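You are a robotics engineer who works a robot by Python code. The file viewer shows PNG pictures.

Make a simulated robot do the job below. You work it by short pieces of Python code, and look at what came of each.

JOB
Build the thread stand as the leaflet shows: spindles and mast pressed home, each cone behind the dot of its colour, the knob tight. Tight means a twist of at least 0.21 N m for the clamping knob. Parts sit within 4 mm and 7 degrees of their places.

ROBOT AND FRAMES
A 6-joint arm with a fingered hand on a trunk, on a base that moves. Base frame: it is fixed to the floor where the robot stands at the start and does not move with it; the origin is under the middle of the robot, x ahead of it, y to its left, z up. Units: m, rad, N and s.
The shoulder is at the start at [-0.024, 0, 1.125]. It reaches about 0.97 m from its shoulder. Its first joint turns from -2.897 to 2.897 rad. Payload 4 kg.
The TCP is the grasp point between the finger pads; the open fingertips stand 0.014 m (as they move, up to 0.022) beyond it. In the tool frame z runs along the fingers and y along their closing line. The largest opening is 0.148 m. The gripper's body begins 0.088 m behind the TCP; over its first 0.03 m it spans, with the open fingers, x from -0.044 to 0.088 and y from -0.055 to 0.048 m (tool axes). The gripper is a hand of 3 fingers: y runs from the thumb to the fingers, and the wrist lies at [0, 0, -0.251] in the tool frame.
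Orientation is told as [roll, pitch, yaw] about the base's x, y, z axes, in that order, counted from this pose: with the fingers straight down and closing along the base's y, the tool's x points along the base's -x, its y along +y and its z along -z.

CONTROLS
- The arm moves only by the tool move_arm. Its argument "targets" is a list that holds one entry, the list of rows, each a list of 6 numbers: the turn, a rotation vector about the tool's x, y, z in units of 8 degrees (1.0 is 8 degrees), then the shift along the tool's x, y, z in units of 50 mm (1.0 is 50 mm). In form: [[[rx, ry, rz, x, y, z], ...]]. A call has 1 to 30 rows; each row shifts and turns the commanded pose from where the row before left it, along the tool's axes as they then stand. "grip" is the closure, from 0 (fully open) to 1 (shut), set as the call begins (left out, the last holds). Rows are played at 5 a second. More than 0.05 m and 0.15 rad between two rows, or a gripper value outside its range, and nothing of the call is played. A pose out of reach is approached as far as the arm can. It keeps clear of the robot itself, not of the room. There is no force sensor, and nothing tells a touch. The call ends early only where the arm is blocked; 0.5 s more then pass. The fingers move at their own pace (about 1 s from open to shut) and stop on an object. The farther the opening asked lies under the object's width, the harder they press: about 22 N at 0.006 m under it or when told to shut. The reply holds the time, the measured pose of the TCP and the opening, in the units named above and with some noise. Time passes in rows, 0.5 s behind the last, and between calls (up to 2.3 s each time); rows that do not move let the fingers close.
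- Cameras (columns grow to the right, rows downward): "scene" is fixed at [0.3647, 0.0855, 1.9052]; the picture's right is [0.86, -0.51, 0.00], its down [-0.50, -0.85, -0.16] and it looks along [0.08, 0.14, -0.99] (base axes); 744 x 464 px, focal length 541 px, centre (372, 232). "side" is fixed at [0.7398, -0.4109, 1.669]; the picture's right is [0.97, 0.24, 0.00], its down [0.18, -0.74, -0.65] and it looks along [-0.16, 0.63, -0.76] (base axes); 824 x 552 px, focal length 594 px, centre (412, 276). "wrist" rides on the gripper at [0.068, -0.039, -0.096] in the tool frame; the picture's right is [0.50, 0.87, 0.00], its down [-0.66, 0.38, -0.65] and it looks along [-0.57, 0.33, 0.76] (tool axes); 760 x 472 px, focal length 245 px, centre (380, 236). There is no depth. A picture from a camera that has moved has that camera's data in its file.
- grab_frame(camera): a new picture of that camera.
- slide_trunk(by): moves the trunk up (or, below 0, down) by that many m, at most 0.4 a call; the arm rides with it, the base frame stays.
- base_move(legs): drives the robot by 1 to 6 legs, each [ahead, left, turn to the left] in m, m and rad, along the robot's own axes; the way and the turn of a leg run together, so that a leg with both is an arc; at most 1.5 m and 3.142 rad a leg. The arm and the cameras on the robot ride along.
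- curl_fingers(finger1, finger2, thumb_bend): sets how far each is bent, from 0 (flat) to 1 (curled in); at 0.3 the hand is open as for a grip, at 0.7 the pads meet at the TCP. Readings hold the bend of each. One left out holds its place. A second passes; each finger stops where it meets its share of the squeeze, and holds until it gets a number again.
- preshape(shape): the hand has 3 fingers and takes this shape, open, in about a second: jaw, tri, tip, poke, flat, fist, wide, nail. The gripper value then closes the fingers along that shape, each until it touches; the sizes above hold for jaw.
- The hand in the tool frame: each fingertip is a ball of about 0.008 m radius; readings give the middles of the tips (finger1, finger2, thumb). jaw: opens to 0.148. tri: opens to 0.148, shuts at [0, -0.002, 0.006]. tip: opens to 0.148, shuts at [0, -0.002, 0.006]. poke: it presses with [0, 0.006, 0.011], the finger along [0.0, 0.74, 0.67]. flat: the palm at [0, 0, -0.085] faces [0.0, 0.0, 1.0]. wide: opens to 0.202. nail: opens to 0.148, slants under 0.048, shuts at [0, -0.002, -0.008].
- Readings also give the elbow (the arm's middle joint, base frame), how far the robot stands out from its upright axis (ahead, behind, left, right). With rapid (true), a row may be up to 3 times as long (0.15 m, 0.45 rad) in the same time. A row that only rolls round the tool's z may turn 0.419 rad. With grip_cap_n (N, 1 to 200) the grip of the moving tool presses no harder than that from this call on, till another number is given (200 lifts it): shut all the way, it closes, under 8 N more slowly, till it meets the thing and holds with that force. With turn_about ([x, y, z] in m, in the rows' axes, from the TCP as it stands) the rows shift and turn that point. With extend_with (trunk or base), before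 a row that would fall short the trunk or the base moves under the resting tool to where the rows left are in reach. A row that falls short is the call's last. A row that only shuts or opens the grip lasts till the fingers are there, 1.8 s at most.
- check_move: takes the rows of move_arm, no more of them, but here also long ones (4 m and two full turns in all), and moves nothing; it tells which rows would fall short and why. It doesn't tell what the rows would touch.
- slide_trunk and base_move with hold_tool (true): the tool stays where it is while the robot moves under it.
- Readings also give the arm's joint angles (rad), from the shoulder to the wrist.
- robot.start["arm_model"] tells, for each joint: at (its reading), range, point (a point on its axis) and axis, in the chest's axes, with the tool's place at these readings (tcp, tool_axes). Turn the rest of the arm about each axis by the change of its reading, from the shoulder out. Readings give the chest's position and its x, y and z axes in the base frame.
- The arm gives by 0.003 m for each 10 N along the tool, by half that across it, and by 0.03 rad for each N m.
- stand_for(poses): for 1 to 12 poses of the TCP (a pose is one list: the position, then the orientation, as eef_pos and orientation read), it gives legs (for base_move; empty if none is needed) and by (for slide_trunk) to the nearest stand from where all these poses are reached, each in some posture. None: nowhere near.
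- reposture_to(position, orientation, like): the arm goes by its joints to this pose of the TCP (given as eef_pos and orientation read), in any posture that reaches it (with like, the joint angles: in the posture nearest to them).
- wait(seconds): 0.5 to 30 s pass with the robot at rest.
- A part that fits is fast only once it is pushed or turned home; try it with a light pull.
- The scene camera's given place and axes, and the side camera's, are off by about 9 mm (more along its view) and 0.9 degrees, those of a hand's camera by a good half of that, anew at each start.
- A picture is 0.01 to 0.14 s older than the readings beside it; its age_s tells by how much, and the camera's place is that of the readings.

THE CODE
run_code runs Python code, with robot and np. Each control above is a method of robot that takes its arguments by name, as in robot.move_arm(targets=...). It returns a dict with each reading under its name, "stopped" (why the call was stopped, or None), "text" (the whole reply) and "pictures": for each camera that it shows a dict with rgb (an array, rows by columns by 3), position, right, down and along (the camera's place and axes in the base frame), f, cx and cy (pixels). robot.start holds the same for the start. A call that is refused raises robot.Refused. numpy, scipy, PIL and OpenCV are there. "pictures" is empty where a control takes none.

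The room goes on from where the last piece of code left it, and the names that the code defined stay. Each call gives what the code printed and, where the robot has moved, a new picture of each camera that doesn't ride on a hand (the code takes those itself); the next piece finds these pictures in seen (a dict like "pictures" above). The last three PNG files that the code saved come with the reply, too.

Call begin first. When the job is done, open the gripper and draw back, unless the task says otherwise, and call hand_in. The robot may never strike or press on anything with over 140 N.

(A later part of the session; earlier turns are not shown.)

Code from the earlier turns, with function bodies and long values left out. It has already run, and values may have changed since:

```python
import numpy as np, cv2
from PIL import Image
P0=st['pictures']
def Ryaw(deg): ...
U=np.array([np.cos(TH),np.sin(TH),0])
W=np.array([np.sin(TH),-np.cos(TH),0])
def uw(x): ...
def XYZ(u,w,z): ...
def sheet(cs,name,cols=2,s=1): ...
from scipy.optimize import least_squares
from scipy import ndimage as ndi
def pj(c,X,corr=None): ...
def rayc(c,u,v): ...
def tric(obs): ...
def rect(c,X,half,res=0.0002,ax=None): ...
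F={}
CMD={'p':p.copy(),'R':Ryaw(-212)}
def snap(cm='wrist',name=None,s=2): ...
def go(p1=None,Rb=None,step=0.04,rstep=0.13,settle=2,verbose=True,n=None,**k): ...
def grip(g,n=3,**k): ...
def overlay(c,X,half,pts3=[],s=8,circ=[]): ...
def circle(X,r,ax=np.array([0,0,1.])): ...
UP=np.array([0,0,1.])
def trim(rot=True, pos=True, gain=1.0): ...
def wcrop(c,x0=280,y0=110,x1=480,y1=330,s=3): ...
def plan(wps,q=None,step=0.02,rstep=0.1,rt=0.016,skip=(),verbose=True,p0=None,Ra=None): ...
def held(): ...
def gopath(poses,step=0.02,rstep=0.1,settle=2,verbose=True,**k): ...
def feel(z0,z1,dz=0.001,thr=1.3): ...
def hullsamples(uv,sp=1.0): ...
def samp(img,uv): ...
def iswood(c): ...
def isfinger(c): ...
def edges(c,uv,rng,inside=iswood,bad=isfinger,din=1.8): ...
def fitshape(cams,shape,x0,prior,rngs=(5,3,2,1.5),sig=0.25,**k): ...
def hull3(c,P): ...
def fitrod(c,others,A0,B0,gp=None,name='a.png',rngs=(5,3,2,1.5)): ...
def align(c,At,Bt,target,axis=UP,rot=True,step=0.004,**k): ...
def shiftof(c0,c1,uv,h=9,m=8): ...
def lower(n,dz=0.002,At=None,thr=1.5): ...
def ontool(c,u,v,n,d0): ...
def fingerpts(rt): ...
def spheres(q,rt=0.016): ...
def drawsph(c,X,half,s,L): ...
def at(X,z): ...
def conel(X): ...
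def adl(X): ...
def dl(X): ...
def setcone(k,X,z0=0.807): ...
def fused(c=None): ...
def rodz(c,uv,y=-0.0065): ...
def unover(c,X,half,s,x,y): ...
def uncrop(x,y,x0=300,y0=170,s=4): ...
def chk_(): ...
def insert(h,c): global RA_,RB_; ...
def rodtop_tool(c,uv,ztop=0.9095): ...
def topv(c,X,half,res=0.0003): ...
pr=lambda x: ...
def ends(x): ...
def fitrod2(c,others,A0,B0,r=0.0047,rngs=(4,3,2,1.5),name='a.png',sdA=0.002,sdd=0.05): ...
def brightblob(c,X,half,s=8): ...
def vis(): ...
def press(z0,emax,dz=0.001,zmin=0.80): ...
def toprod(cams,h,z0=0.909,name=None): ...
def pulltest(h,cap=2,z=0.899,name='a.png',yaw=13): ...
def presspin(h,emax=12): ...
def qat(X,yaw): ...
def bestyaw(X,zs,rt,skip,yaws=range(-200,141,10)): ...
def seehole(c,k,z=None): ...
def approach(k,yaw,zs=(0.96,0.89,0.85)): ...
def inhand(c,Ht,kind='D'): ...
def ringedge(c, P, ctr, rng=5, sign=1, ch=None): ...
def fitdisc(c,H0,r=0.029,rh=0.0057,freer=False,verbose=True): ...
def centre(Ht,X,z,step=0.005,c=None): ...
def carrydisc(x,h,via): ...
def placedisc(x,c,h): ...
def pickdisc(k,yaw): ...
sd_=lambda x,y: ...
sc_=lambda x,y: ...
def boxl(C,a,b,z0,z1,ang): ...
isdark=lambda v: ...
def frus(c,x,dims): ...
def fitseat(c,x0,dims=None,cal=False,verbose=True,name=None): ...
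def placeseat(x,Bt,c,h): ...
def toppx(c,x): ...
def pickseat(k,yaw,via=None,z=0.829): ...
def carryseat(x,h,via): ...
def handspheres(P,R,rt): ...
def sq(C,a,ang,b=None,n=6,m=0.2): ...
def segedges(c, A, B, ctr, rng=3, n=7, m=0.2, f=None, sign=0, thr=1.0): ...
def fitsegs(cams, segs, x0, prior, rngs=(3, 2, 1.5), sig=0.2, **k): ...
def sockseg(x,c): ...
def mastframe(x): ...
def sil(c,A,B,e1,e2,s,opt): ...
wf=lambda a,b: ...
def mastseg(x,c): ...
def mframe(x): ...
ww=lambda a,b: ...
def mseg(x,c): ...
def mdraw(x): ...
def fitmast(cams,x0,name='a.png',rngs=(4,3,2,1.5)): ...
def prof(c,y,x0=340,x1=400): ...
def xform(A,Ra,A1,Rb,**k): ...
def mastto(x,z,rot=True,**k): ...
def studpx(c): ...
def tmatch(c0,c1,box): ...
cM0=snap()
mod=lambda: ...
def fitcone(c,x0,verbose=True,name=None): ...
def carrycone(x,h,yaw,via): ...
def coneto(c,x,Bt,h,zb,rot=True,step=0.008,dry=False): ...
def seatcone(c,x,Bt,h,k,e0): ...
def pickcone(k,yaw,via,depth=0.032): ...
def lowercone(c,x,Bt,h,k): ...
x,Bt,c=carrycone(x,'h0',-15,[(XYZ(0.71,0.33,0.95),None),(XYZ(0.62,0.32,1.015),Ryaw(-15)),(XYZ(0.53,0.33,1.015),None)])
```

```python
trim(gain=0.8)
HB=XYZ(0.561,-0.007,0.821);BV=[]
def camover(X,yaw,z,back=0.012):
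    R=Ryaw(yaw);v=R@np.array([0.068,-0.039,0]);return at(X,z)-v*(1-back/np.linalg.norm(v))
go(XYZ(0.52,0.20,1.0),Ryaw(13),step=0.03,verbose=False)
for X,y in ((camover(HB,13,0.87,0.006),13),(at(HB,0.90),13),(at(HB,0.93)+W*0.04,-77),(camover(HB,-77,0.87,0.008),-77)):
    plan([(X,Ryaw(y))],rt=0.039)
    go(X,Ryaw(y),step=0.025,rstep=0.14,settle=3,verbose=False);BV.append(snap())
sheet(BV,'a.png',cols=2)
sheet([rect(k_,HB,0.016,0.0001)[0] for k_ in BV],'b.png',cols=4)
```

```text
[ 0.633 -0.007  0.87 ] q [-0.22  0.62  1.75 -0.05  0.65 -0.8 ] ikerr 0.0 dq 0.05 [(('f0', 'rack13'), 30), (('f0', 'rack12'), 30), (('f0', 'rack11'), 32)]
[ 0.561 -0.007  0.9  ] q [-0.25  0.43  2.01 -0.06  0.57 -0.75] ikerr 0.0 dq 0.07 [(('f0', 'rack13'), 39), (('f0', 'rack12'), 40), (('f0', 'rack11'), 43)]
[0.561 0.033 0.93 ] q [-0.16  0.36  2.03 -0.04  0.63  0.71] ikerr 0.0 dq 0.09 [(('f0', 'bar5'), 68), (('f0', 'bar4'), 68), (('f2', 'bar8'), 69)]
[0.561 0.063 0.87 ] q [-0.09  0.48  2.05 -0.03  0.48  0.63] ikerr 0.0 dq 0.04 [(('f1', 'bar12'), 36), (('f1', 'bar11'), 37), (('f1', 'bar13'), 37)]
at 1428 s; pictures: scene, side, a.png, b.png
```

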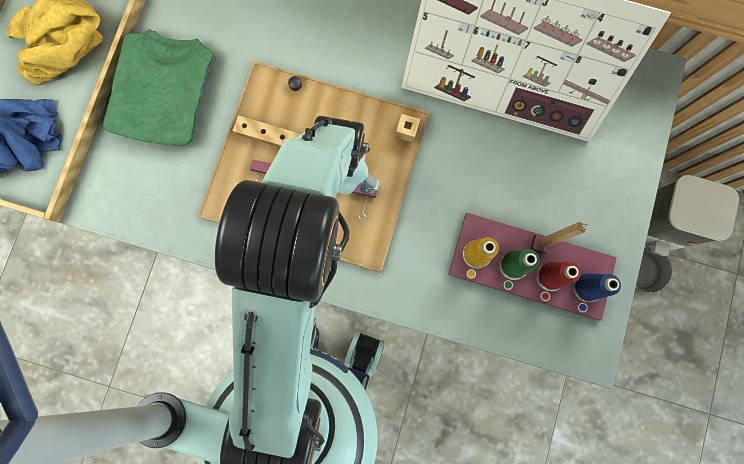

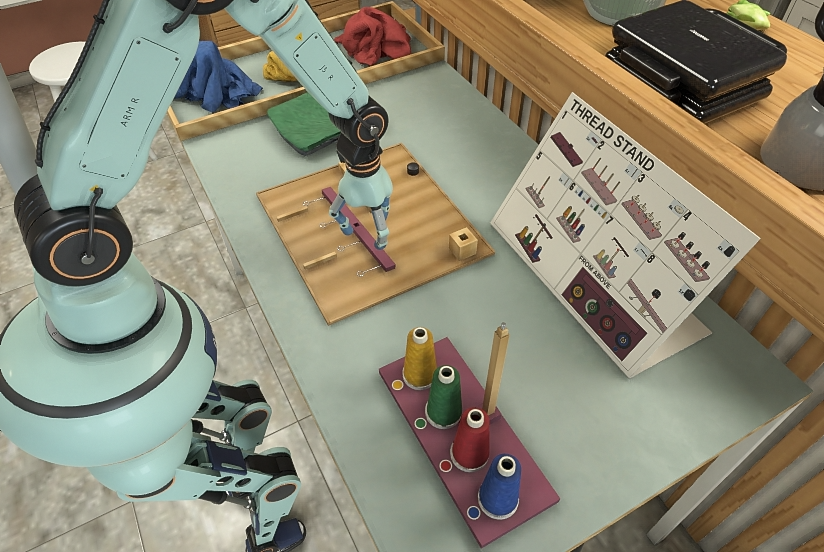

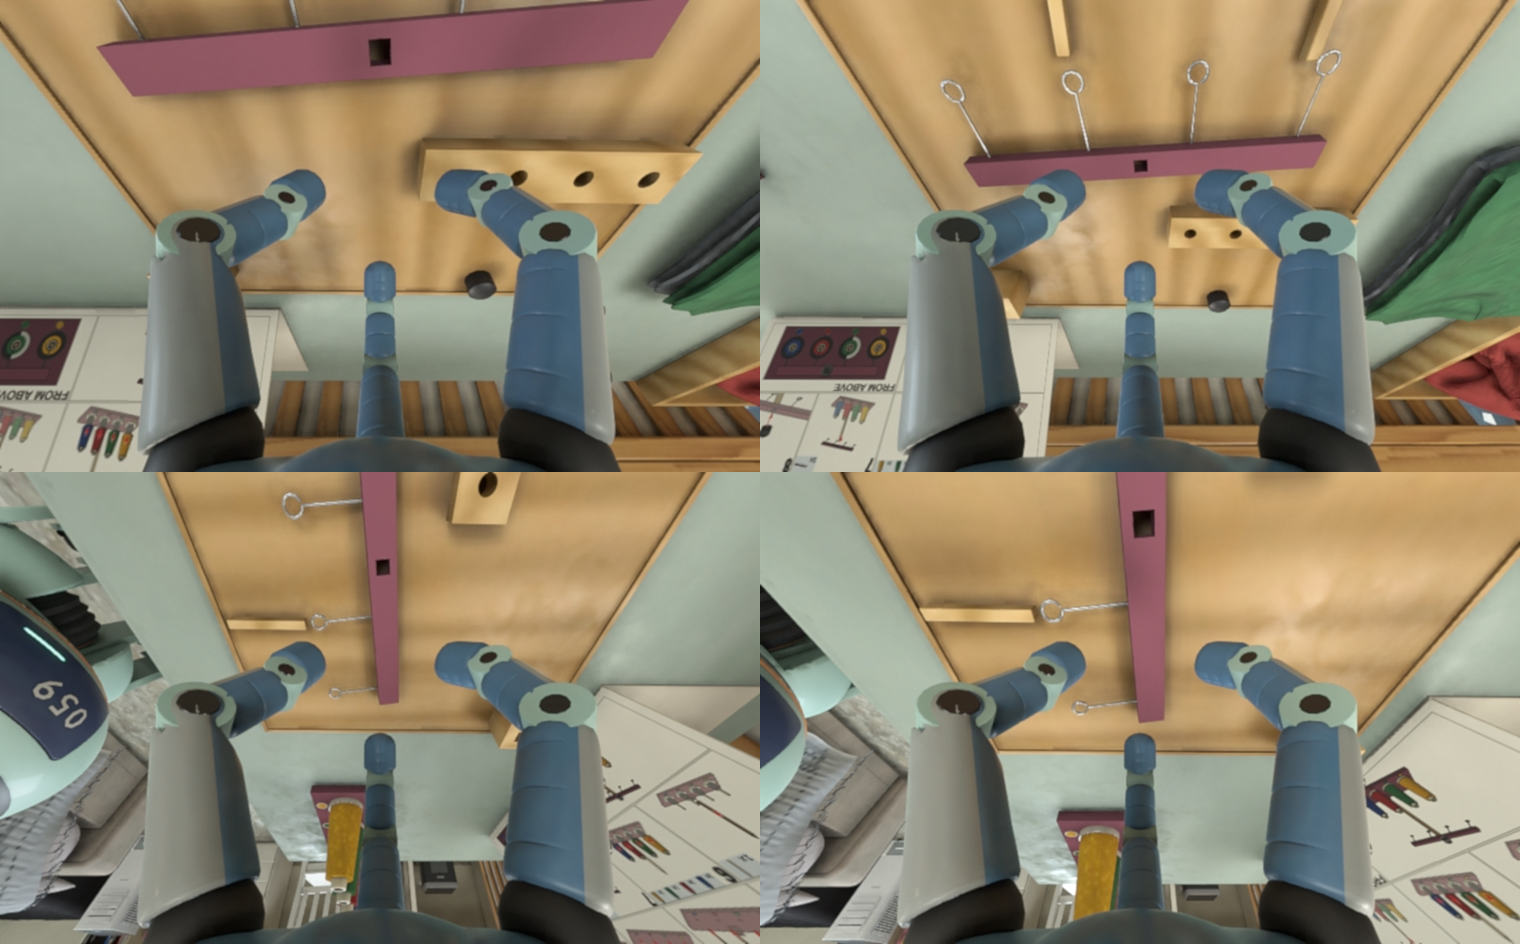

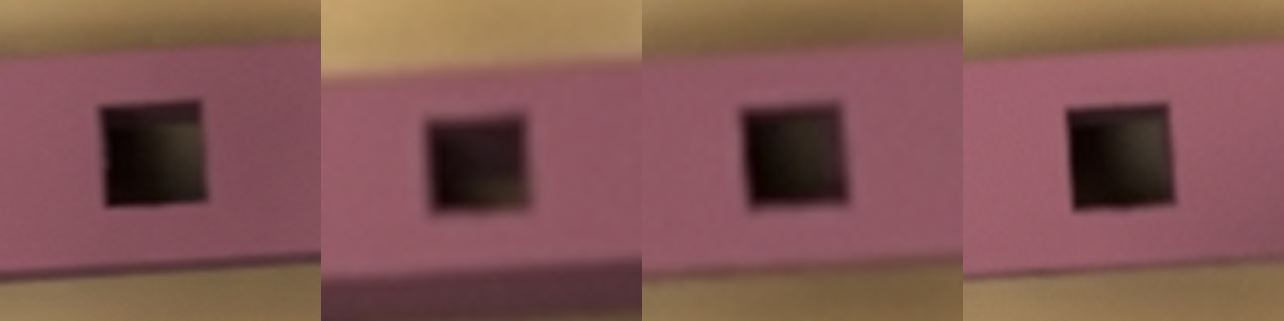

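```python
ispurple=lambda v:v[0]>v[1]*1.25 and v[2]>v[1]*0.98 and v[0]>70
def bframe(x):
    C=XYZ(x[0],x[1],x[2]);ez=UP+U*x[4]*10+W*x[5]*10;ez/=np.linalg.norm(ez);a=x[3]*10
    e1=U*np.cos(a)+W*np.sin(a);e1-=ez*(e1@ez);e1/=np.linalg.norm(e1);e2=np.cross(e1,ez);return C,e1,e2,ez
pf=lambda a,b:ispurple(a) and not isfinger(b) and not isfinger(a)
def bseg(x,c,D=None):
    C,e1,e2,ez=bframe(x);wd,L,hs=x[6:9];out=[]
    for s in(1,-1):
        out.append((C+s*wd/2*e1-L/2*e2,C+s*wd/2*e1+L/2*e2,C,dict(n=40,m=0.01,f=pf)))
        out.append((C+s*L/2*e2-wd/2*e1,C+s*L/2*e2+wd/2*e1,C,dict(n=5,f=pf)))
        for a,b in((e1,e2),(e2,e1)): out.append((C+s*hs/2*a-hs/2*b,C+s*hs/2*a+hs/2*b,C,dict(n=6,sign=-1,f=lambda a,b:ispurple(b))))
    return out
def bdraw(x,th=0.012):
    C,e1,e2,ez=bframe(x);wd,L,hs=x[6:9];K=((1,1),(1,-1),(-1,-1),(-1,1),(1,1))
    P=np.array([C+a*wd/2*e1+b*L/2*e2 for a,b in K]);H=np.array([C+hs/2*(a*e1+b*e2) for a,b in K]);return [P,H,P-ez*th]
x0=np.array([0.5615,-0.0073,0.819,-0.0055,0,0,0.0215,0.262,0.0102])
x,sd,n,r=fitsegs(BV,bseg,x0,lambda x:list((x-x0)/[0.003,0.003,0.003,0.003,1e-4,1e-4,0.002,0.01,0.001]),rngs=(5,3,2,1.5));print(np.round(x,5),np.round(sd*1000,2),n,r);XB=x.copy()
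sheet([overlay(BV[1],HB,200,bdraw(x),s=4)[550:1000],overlay(BV[3],HB+W*0.06,150,bdraw(x),s=4)[:,400:800].transpose(1,0,2)],'a.png',cols=1)
```

```text
[ 0.5615 -0.0073  0.8191 -0.0063  0.0002  0.0002  0.0212  0.2694  0.0101] [0.01 0.02 0.06 0.01 0.1  0.03 0.02 0.13 0.03] [101, 100, 78, 70] 1.6377012457536209
at 1428 s; pictures: a.png
```

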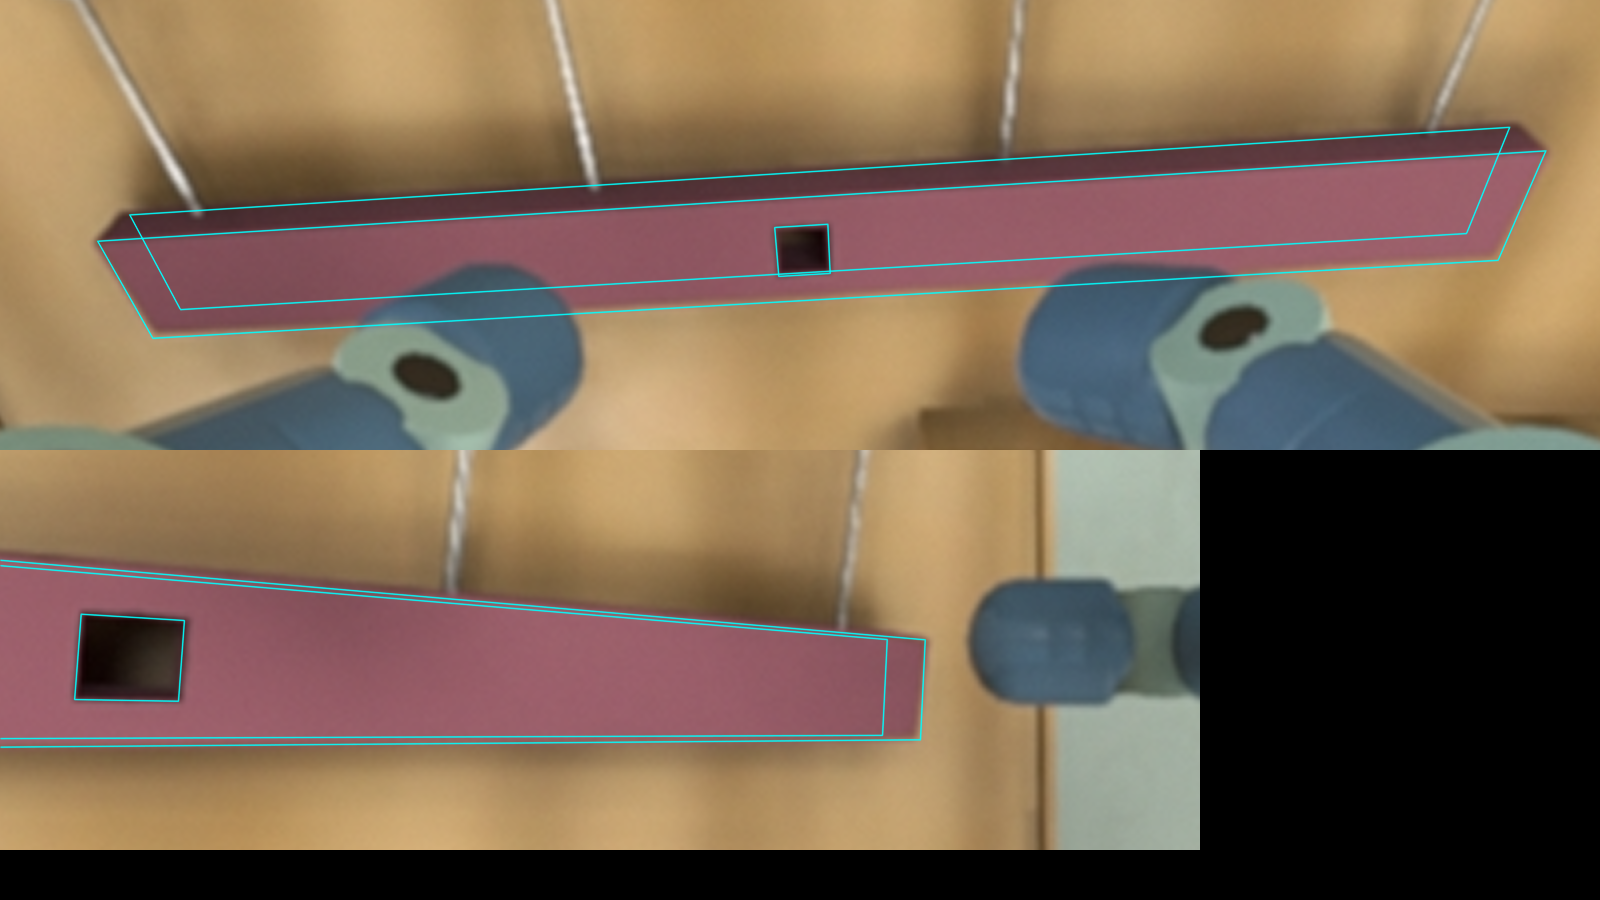

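```python
C,e1,e2,ez=bframe(XB);yb=43-np.degrees(XB[3]*10)-90;Rb_=Ryaw(yb);print(yb)
Gb=C+Rb_[:,1]*0.006
def fitbar(c,x0,verbose=True,name=None,rngs=(4,2.5,1.5),pri=0.003):
    x,sd,n,r=fitsegs([c],bseg,x0,lambda x:list((x-x0)/[pri,pri,pri,0.003,0.003,0.003,1e-4,1e-4,3e-5]),rngs=rngs)
    p,R=c['tool'];C,e1,e2,ez=bframe(x)
    if verbose: print('bar',np.round(x[:3],4),'turn',round(np.degrees(x[3]*10),2),'tilt',np.round(np.degrees(x[4:6]*10),2),'in tool',np.round(R.T@(C-p)*1000,1),'sd',np.round(sd[:6]*1000,2),n,round(r,2))
    if name: sheet([overlay(c,C,170,bdraw(x),s=3)],name,cols=1)
    return x
go(at(Gb,0.87),Rb_,step=0.02,rstep=0.12,grip=0.68);trim(gain=0.7);go(at(Gb,0.835),Rb_,step=0.01);trim(gain=0.5);go(at(Gb,0.826),Rb_,step=0.005)
feel(0.823,0.817,thr=1.0)
go(CMD['p']+UP*0.001,verbose=False);xb=fitbar(snap(),XB)
grip(0.74,n=3,grip_cap_n=6);grip(1.0,n=9);xb=fitbar(snap(),xb)
go(CMD['p']+UP*0.01,step=0.003,verbose=False);xb[2]+=0.0095;c=snap();xb=fitbar(c,xb,name='a.png');print(held())
```

```text
-43.38948671417863
at [ 0.5661 -0.0078  0.8711] err [-1.4 -0.1  1.1] [-0.18  0.13  0.3 ] open 0.0478
at [ 0.5677 -0.0073  0.8352] err [0.2 0.4 0.2] [-0.09  0.29  0.18] open 0.0475
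at [ 0.5667 -0.0078  0.8262] err [-0.8 -0.1  0.2] [ 0.17 -0.03 -0.13] open 0.0475
0.823 [-0.6 -0.3  0.5  0.2  0.1 -0.2] 0.0475
0.822 [-0.6 -0.2  0.8  0.2  0.1 -0.2] 0.0475
0.821 [-0.5 -0.3 -0.5  0.2  0.  -0.2] 0.0475
0.82 [-0.5 -0.3  0.6  0.2  0.1 -0.1] 0.0476
0.819 [-1.1 -0.2  1.1  0.2  0.1 -0.1] 0.048
bar [ 0.5605 -0.0082  0.8198] turn -3.75 tilt [5.43 0.  ] in tool [ 0.5 -6.1  0.5] sd [0.14 0.25 0.35 0.07 0.9  0.14] [92] 0.78
grip 0.74 open 0.0361 bend [0.62, 0.62, 0.6] tips [[20.6, 11.7, 5.1], [-19.4, 11.6, 5.3], [0.6, -24.7, 4.6]]
grip 1.0 open 0.0317 bend [0.64, 0.64, 0.61] tips [[17.3, 10.6, 3.8], [-16.0, 9.7, 4.4], [-0.2, -23.7, 5.5]]
bar [ 0.5599 -0.0084  0.8211] turn -3.22 tilt [5.01 0.38] in tool [ 0.8 -6.9 -0.5] sd [0.13 0.24 0.34 0.06 0.88 0.14] [89] 0.71
bar [ 0.5589 -0.0091  0.8314] turn -3.64 tilt [ 3.65 -1.09] in tool [ 2.1 -7.8 -1.8] sd [0.2  0.38 0.54 0.07 1.3  0.21] [79] 0.59
(0.0313, [[15.4, 10.0, 4.3], [-14.8, 11.3, 3.8], [-0.9, -23.9, 6.3]])
at 1441 s; pictures: scene, side, a.png
```

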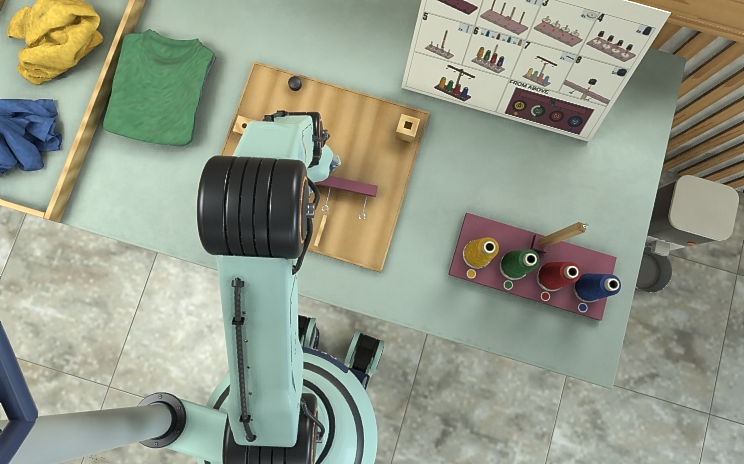

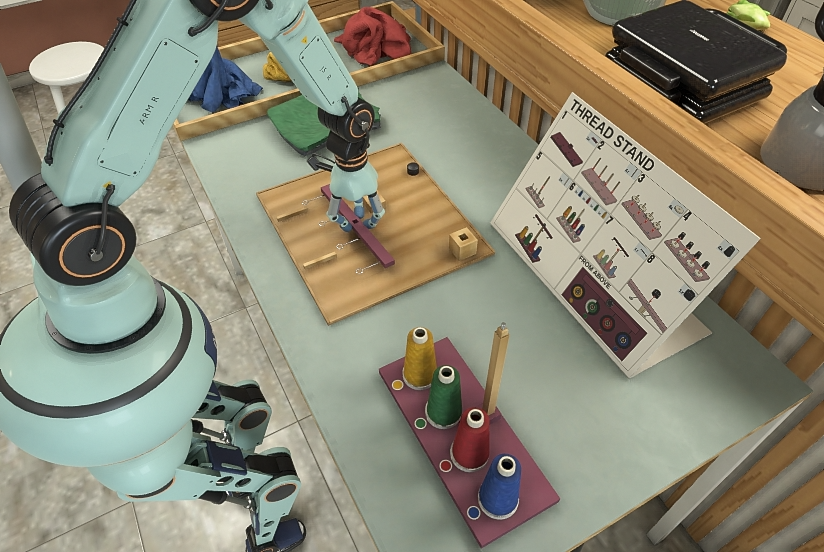

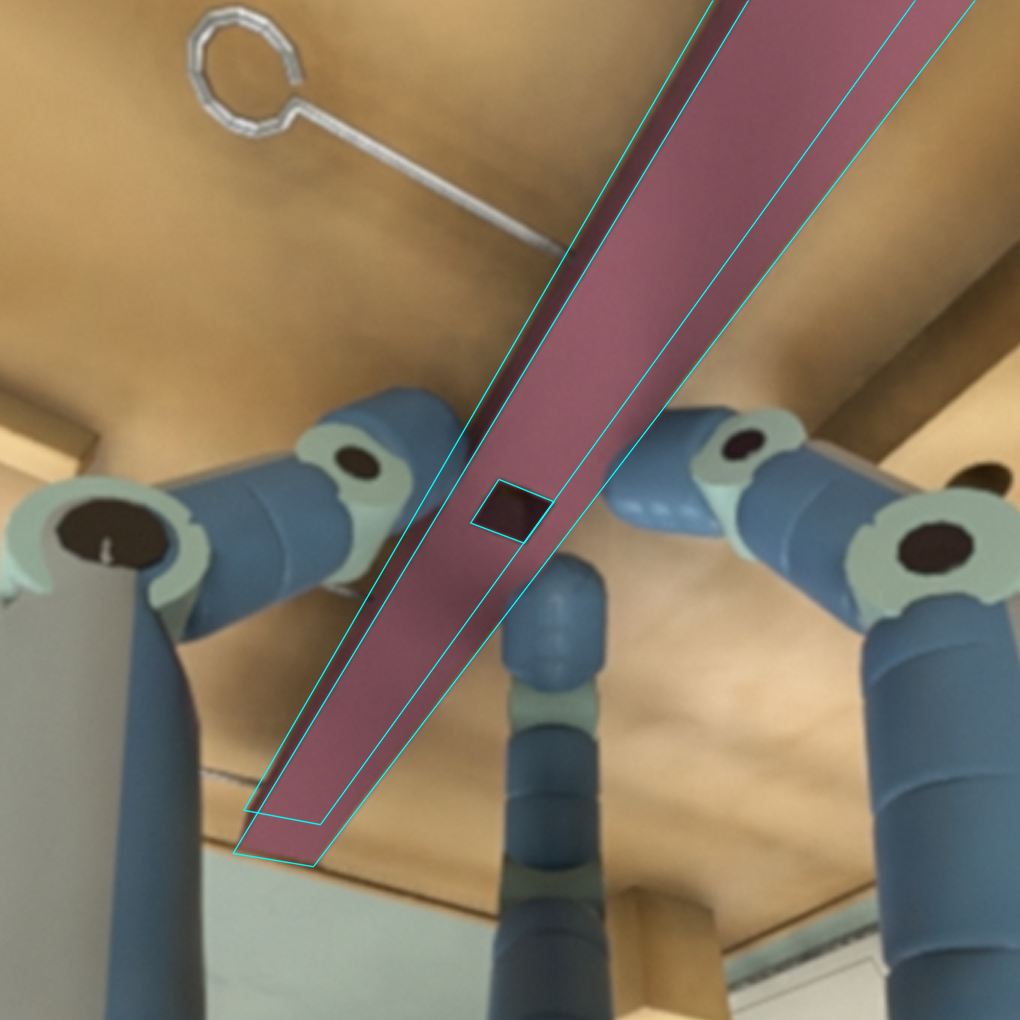

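```python
def ringfit(c,X,ax,r=0.0066,rng=5):
    # ridge points of the bright wire ring
    P=circle(X,r,ax)[:-1:2];uv=pj(c,P);c0=pj(c,X);g=c['rgb'].astype(np.float32);g=g[...,2]*1.0-0.5*(g[...,0]-g[...,2]);out=[];H,Wd=g.shape
    for i,q in enumerate(uv):
        if not(8<q[0]<Wd-8 and 8<q[1]<H-8): continue
        n=(q-c0)/np.linalg.norm(q-c0);s=np.arange(-rng,rng+.01,0.25);Q=q+s[:,None]*n;v=ndi.gaussian_filter1d(ndi.map_coordinates(g,[Q[:,1],Q[:,0]],order=1),2.5)
        j=v.argmax()
        if 0<j<len(s)-1 and v[j]-max(v[0],v[-1])>12: out.append((i,n,q+s[j]*n))
    return out
def fitring(cams,X0,r=0.0066):
    x=np.r_[X0,r]
    for rng in (5,3,2.5):
        E=[ringfit(c,x[:3],UP,x[3],rng) for c in cams]
        res=lambda x:np.r_[[(pj(c,circle(x[:3],x[3])[:-1:2])[i]-q)@n/0.3 for c,e in zip(cams,E) for i,n,q in e],(x[:3]-X0)/0.003,(x[3]-r)/0.001]
        x=least_squares(res,x,x_scale=0.001,loss='soft_l1').x
    return x,[len(e) for e in E]
C,e1,e2,ez=bframe(XB);RG=[]
for t in (-0.117,-0.039,0.039,0.117):
    x,n=fitring(BV[1:],C-e1*0.057+e2*t-ez*0.006);l=np.array([(x[:3]-C)@e for e in(e1,e2,ez)]);RG.append(l);print(np.round(l*1000,1),round(x[3]*1000,2),n)
```

```text
[ -57.3 -118.8   -5.2] 5.82 [21, 0, 0]
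[-57.8 -39.1  -2.3] 5.83 [24, 22, 0]
[-57.7  39.1  -1.5] 5.79 [22, 21, 22]
[-57.7 117.2  -1.3] 5.81 [24, 19, 17]
at 1441 s; pictures: none, as the robot has not moved
```

```python
X=C-e1*0.03+e2*0.039-ez*0.005
mod=bdraw(XB)+[circle(C+e1*RG[2][0]+e2*RG[2][1]+ez*RG[2][2],0.0058)]+[np.array([C-e1*0.0106+e2*0.039+ez*z,C-e1*0.052+e2*0.039+ez*z]) for z in(-0.0015,-0.006,-0.0105)]
sheet([overlay(k_,X,55,mod,s=6) for k_ in BV[1:]],'a.png',cols=3)
cl=[k_ for k_ in (cM0,)]
sheet([wcrop(cM0,270,100,420,230,6),cv2.resize(P0['side']['rgb'][260:340,620:705],None,fx=10,fy=10,interpolation=cv2.INTER_CUBIC)],'b.png')
```

```text
at 1441 s; pictures: a.png, b.png
```

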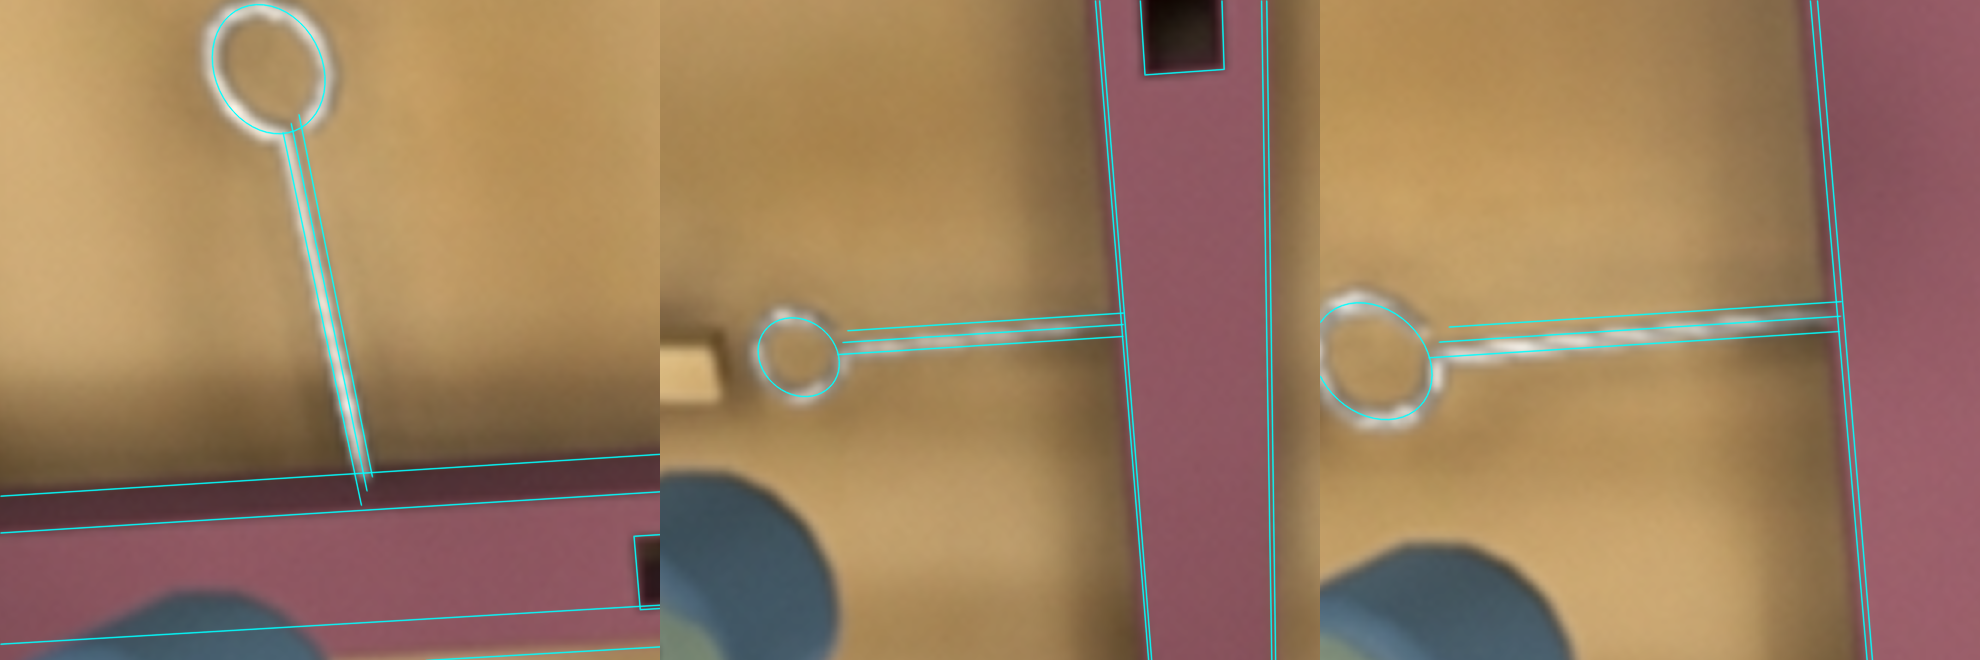

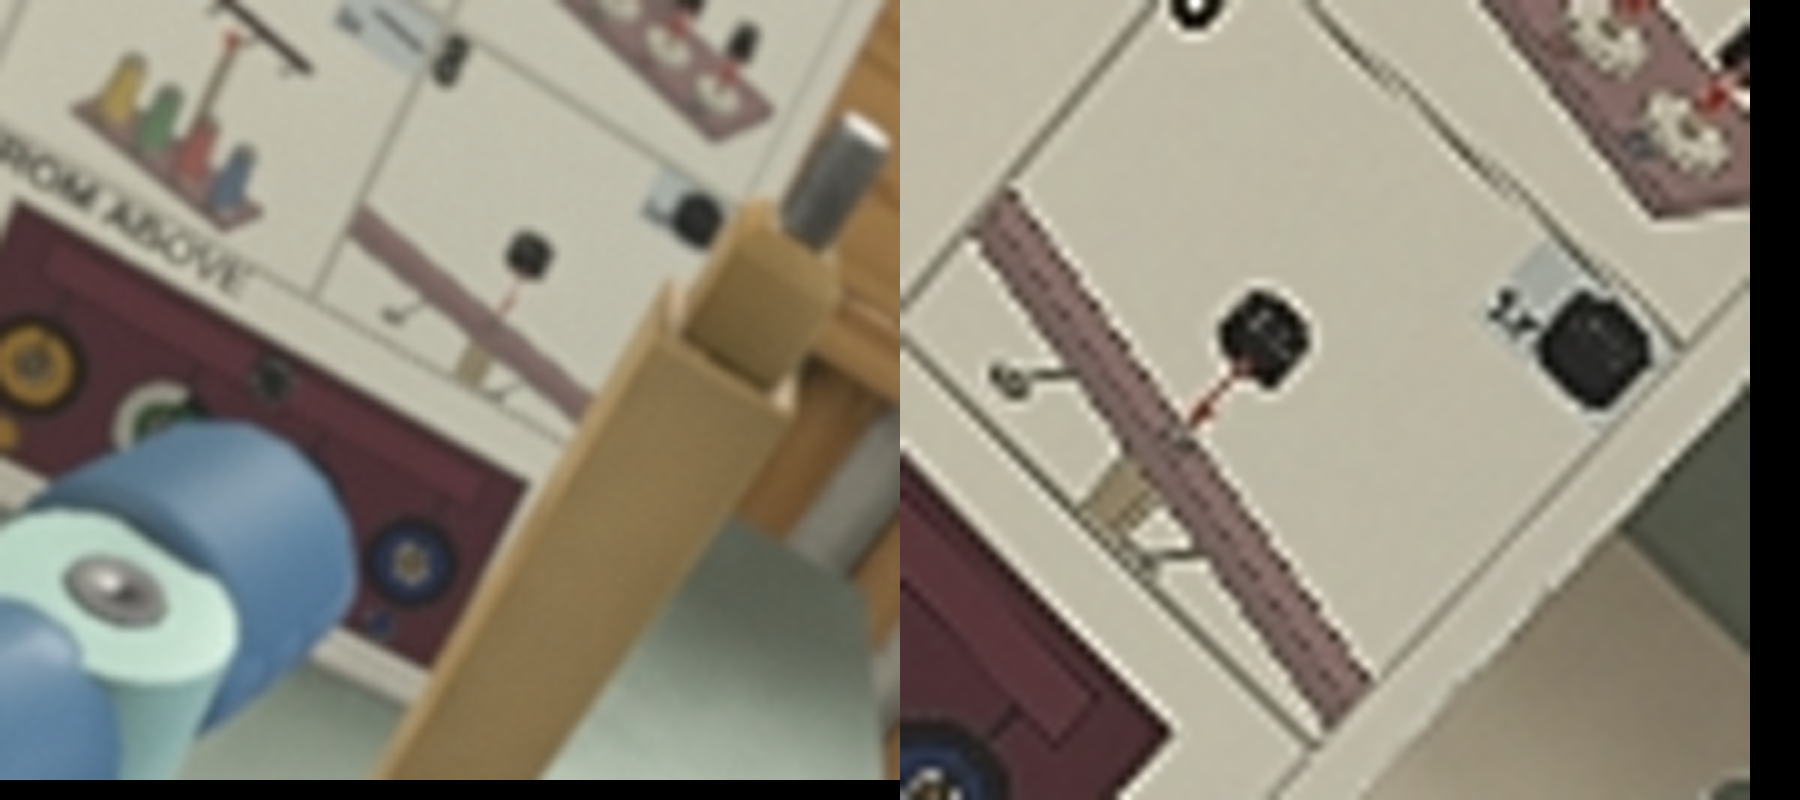

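```python
imgs=[snap('side')['rgb'].astype(float) for _ in range(6)];im=np.mean(imgs,0).astype(np.uint8)
cD=snap('side');cS=snap('scene')
BL,_=tric([(cD,490.5,223.5),(cS,402,88)]);BR,_=tric([(cD,629.7,377.8),(cS,587,140)]);TR,_=tric([(cD,760.3,238),(cS,670,11)])
ex=(BR-BL)/np.linalg.norm(BR-BL);ey=TR-BR;ey-=ex*(ey@ex);Hh=np.linalg.norm(ey);ey/=Hh;print(uw(BL),uw(BR),uw(TR),np.linalg.norm(BR-BL),Hh)
def leaf(c,x0,x1,y0,y1,res=0.0003,im=None):
    G=BL+np.arange(x0,x1,res)[None,:,None]*ex+np.arange(y1,y0,-res)[:,None,None]*ey;uv=pj(c,G).astype(np.float32)
    return cv2.remap(c['rgb'] if im is None else im,uv[...,0],uv[...,1],cv2.INTER_CUBIC)
Image.fromarray(leaf(cD,0,0.43,0,0.31,0.0003,im)).save('a.png')
```

```text
[0.8088 0.1169 0.8062] [0.8109 0.5315 0.7974] [0.9585 0.5346 1.0634] 0.4147698942148461 0.30426206178897525
at 1441 s; pictures: a.png
```

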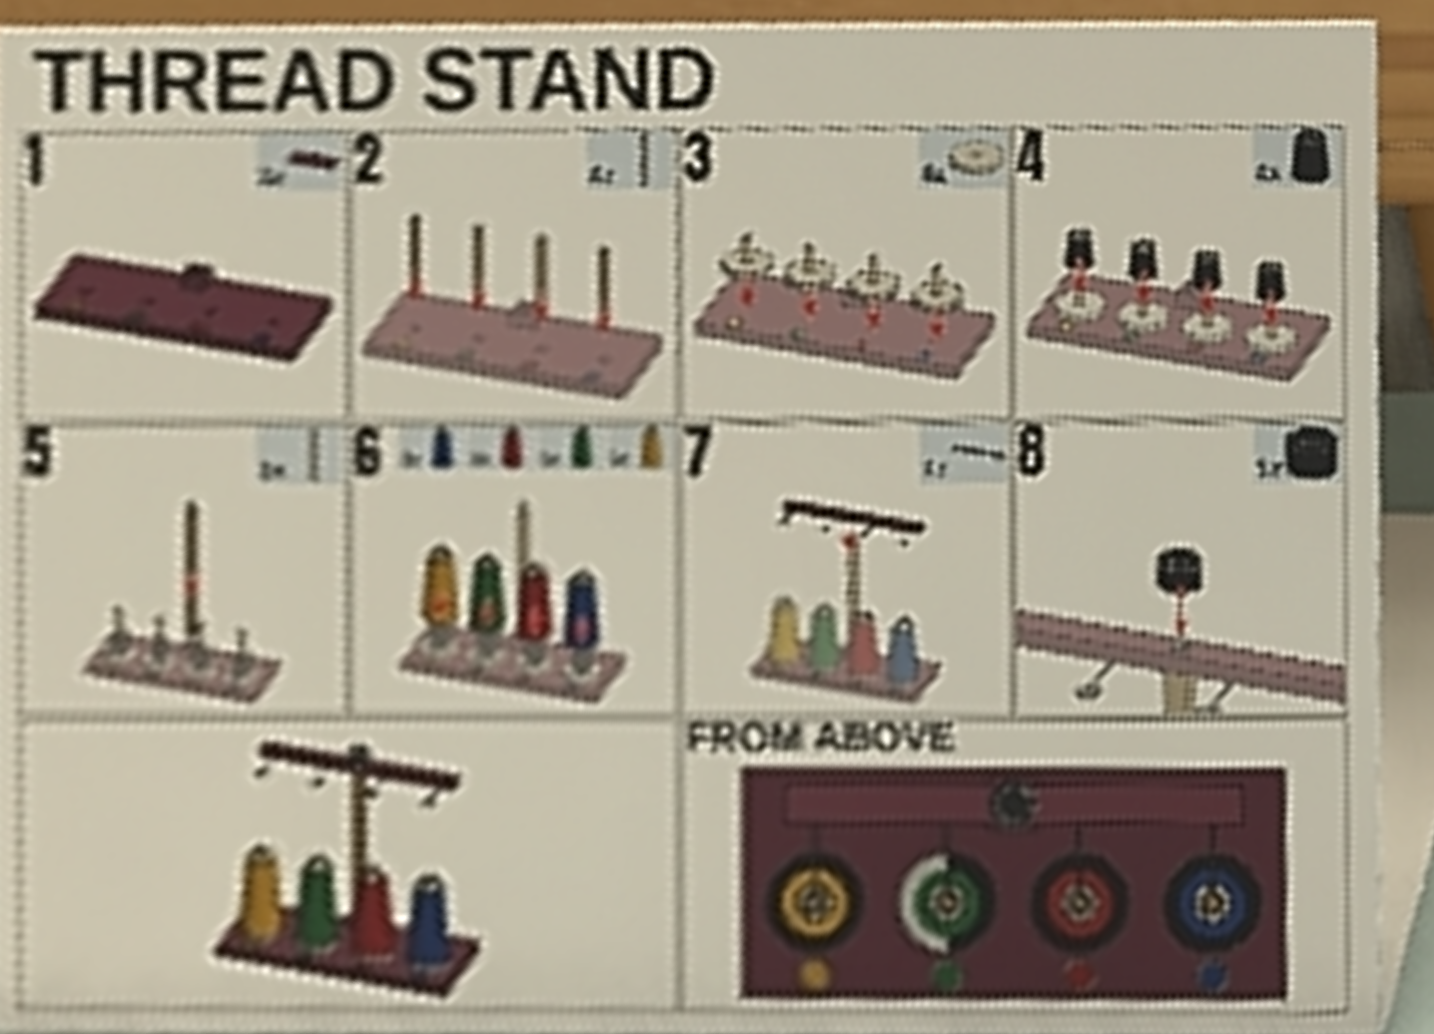

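```python
def bseg(x,c):
    C,e1,e2,ez=bframe(x);wd,L,hs,th=x[6:10];out=[];v=rayc(c,300,200)[0]-C
    for s in(1,-1):
        side=(v@e1)*s>wd/2+0.004*np.linalg.norm(v)/0.1
        out.append((C+s*wd/2*e1-L/2*e2,C+s*wd/2*e1+L/2*e2,C,dict(n=40,m=0.01,f=(lambda a,b:ispurple(a) and b[0]>b[1]*1.15 and b[2]>b[1]*0.95) if side else pf)))
        if side and (v@e1)*s>0.3*abs(v@ez): out.append((C+s*wd/2*e1-L/2*e2-ez*th,C+s*wd/2*e1+L/2*e2-ez*th,C,dict(n=40,m=0.01,f=lambda a,b:a[0]>a[1]*1.15 and a[2]>a[1]*0.95 and not isfinger(b) and not(b[0]>b[1]*1.15 and b[2]>b[1]*0.95))))
        else: out.append((C,C+e2*0.01,C+e1,dict(n=0)))
        out.append((C+s*L/2*e2-wd/2*e1,C+s*L/2*e2+wd/2*e1,C,dict(n=5,f=pf)))
        for a,b in((e1,e2),(e2,e1)): out.append((C+s*hs/2*a-hs/2*b,C+s*hs/2*a+hs/2*b,C,dict(n=6,sign=-1,f=lambda a,b:ispurple(b))))
    return out
x0=np.array([0.5615,-0.0073,0.819,-0.0063,0.017,0,0.022,0.2694,0.0102,0.010])
x,sd,n,r=fitsegs(BV,bseg,x0,lambda x:list((x-x0)/[0.003,0.003,0.003,0.003,0.01,0.003,0.002,0.01,0.001,0.003]),rngs=(3,2,1.5,1.5));print(np.round(x,5),np.round(sd*1000,2),n,r);XB=x.copy()
C0,f1,f2,fz=bframe(np.r_[XB[:4],0,0]);Cn,g1,g2,gz=bframe(XB)
print('roll',np.degrees(np.arctan(x[4]*10)))
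for l in RG:
    Xr=XYZ(0.5615,-0.0073,0.8191)+f1*l[0]+f2*l[1]+UP*l[2];print(np.round([1000*(Xr-Cn)@e for e in(g1,g2,gz)],1))
sheet([overlay(BV[1],HB,200,bdraw(x,x[9]),s=4)[550:1000],overlay(BV[0],HB,100,bdraw(x,x[9]),s=8)[450:1150]],'a.png',cols=1)
```

```text
[ 0.5616 -0.0073  0.8186 -0.0063  0.0094 -0.0002  0.0216  0.2704  0.0102  0.0119] [0.01 0.02 0.05 0.01 0.44 0.04 0.03 0.11 0.03 0.11] [103, 136, 54, 71] 1.382379142846222
roll 5.392216160748539
[ -56.7 -118.8  -10.4]
[-57.5 -39.1  -7.3]
[-57.5  39.1  -6.2]
[-57.5 117.1  -5.7]
at 1441 s; pictures: a.png
```

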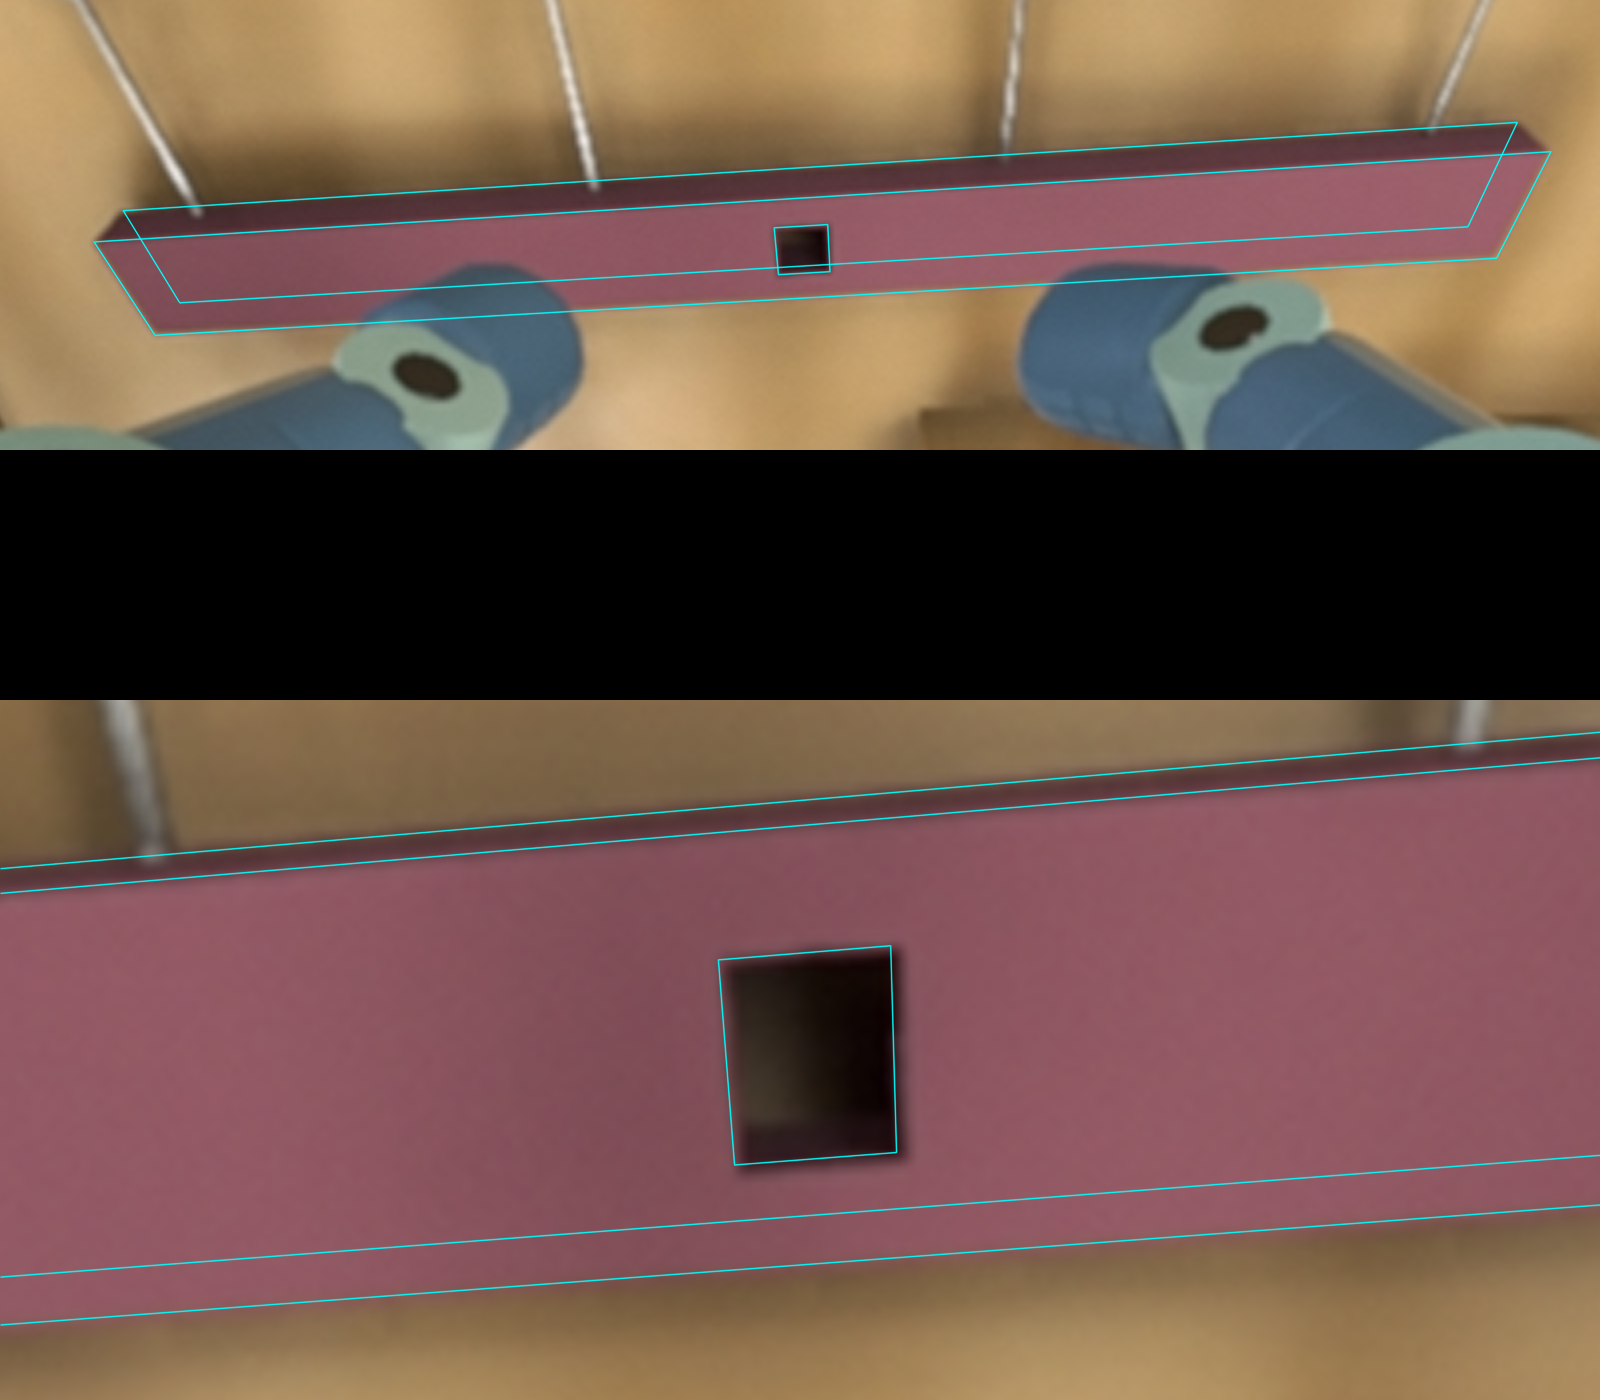

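```python
c0=c;grip(1.0,n=3,grip_cap_n=9)
go(CMD['p']+UP*0.04,step=0.008,verbose=False);c1=snap()
gopath([(XYZ(0.56,0.05,0.92),None),(XYZ(0.555,0.12,0.96),None)],step=0.014);c2=snap();print(held())
sheet([wcrop(k_,250,40,520,350,2.3) for k_ in (c0,c1,c2)],'a.png',cols=3)
```

```text
grip 1.0 open 0.0297 bend [0.67, 0.67, 0.61] tips [[12.3, 9.7, 2.9], [-11.4, 9.9, 3.2], [-0.4, -23.3, 5.8]]
at [0.5539 0.1199 0.9596] err [-1.1 -0.1 -0.4] [ 0.21  0.09 -0.26] open 0.0283
(0.0283, [[13.3, 9.2, 4.2], [-12.7, 8.9, 3.9], [0.5, -24.4, 6.3]])
at 1446 s; pictures: scene, side, a.png
```

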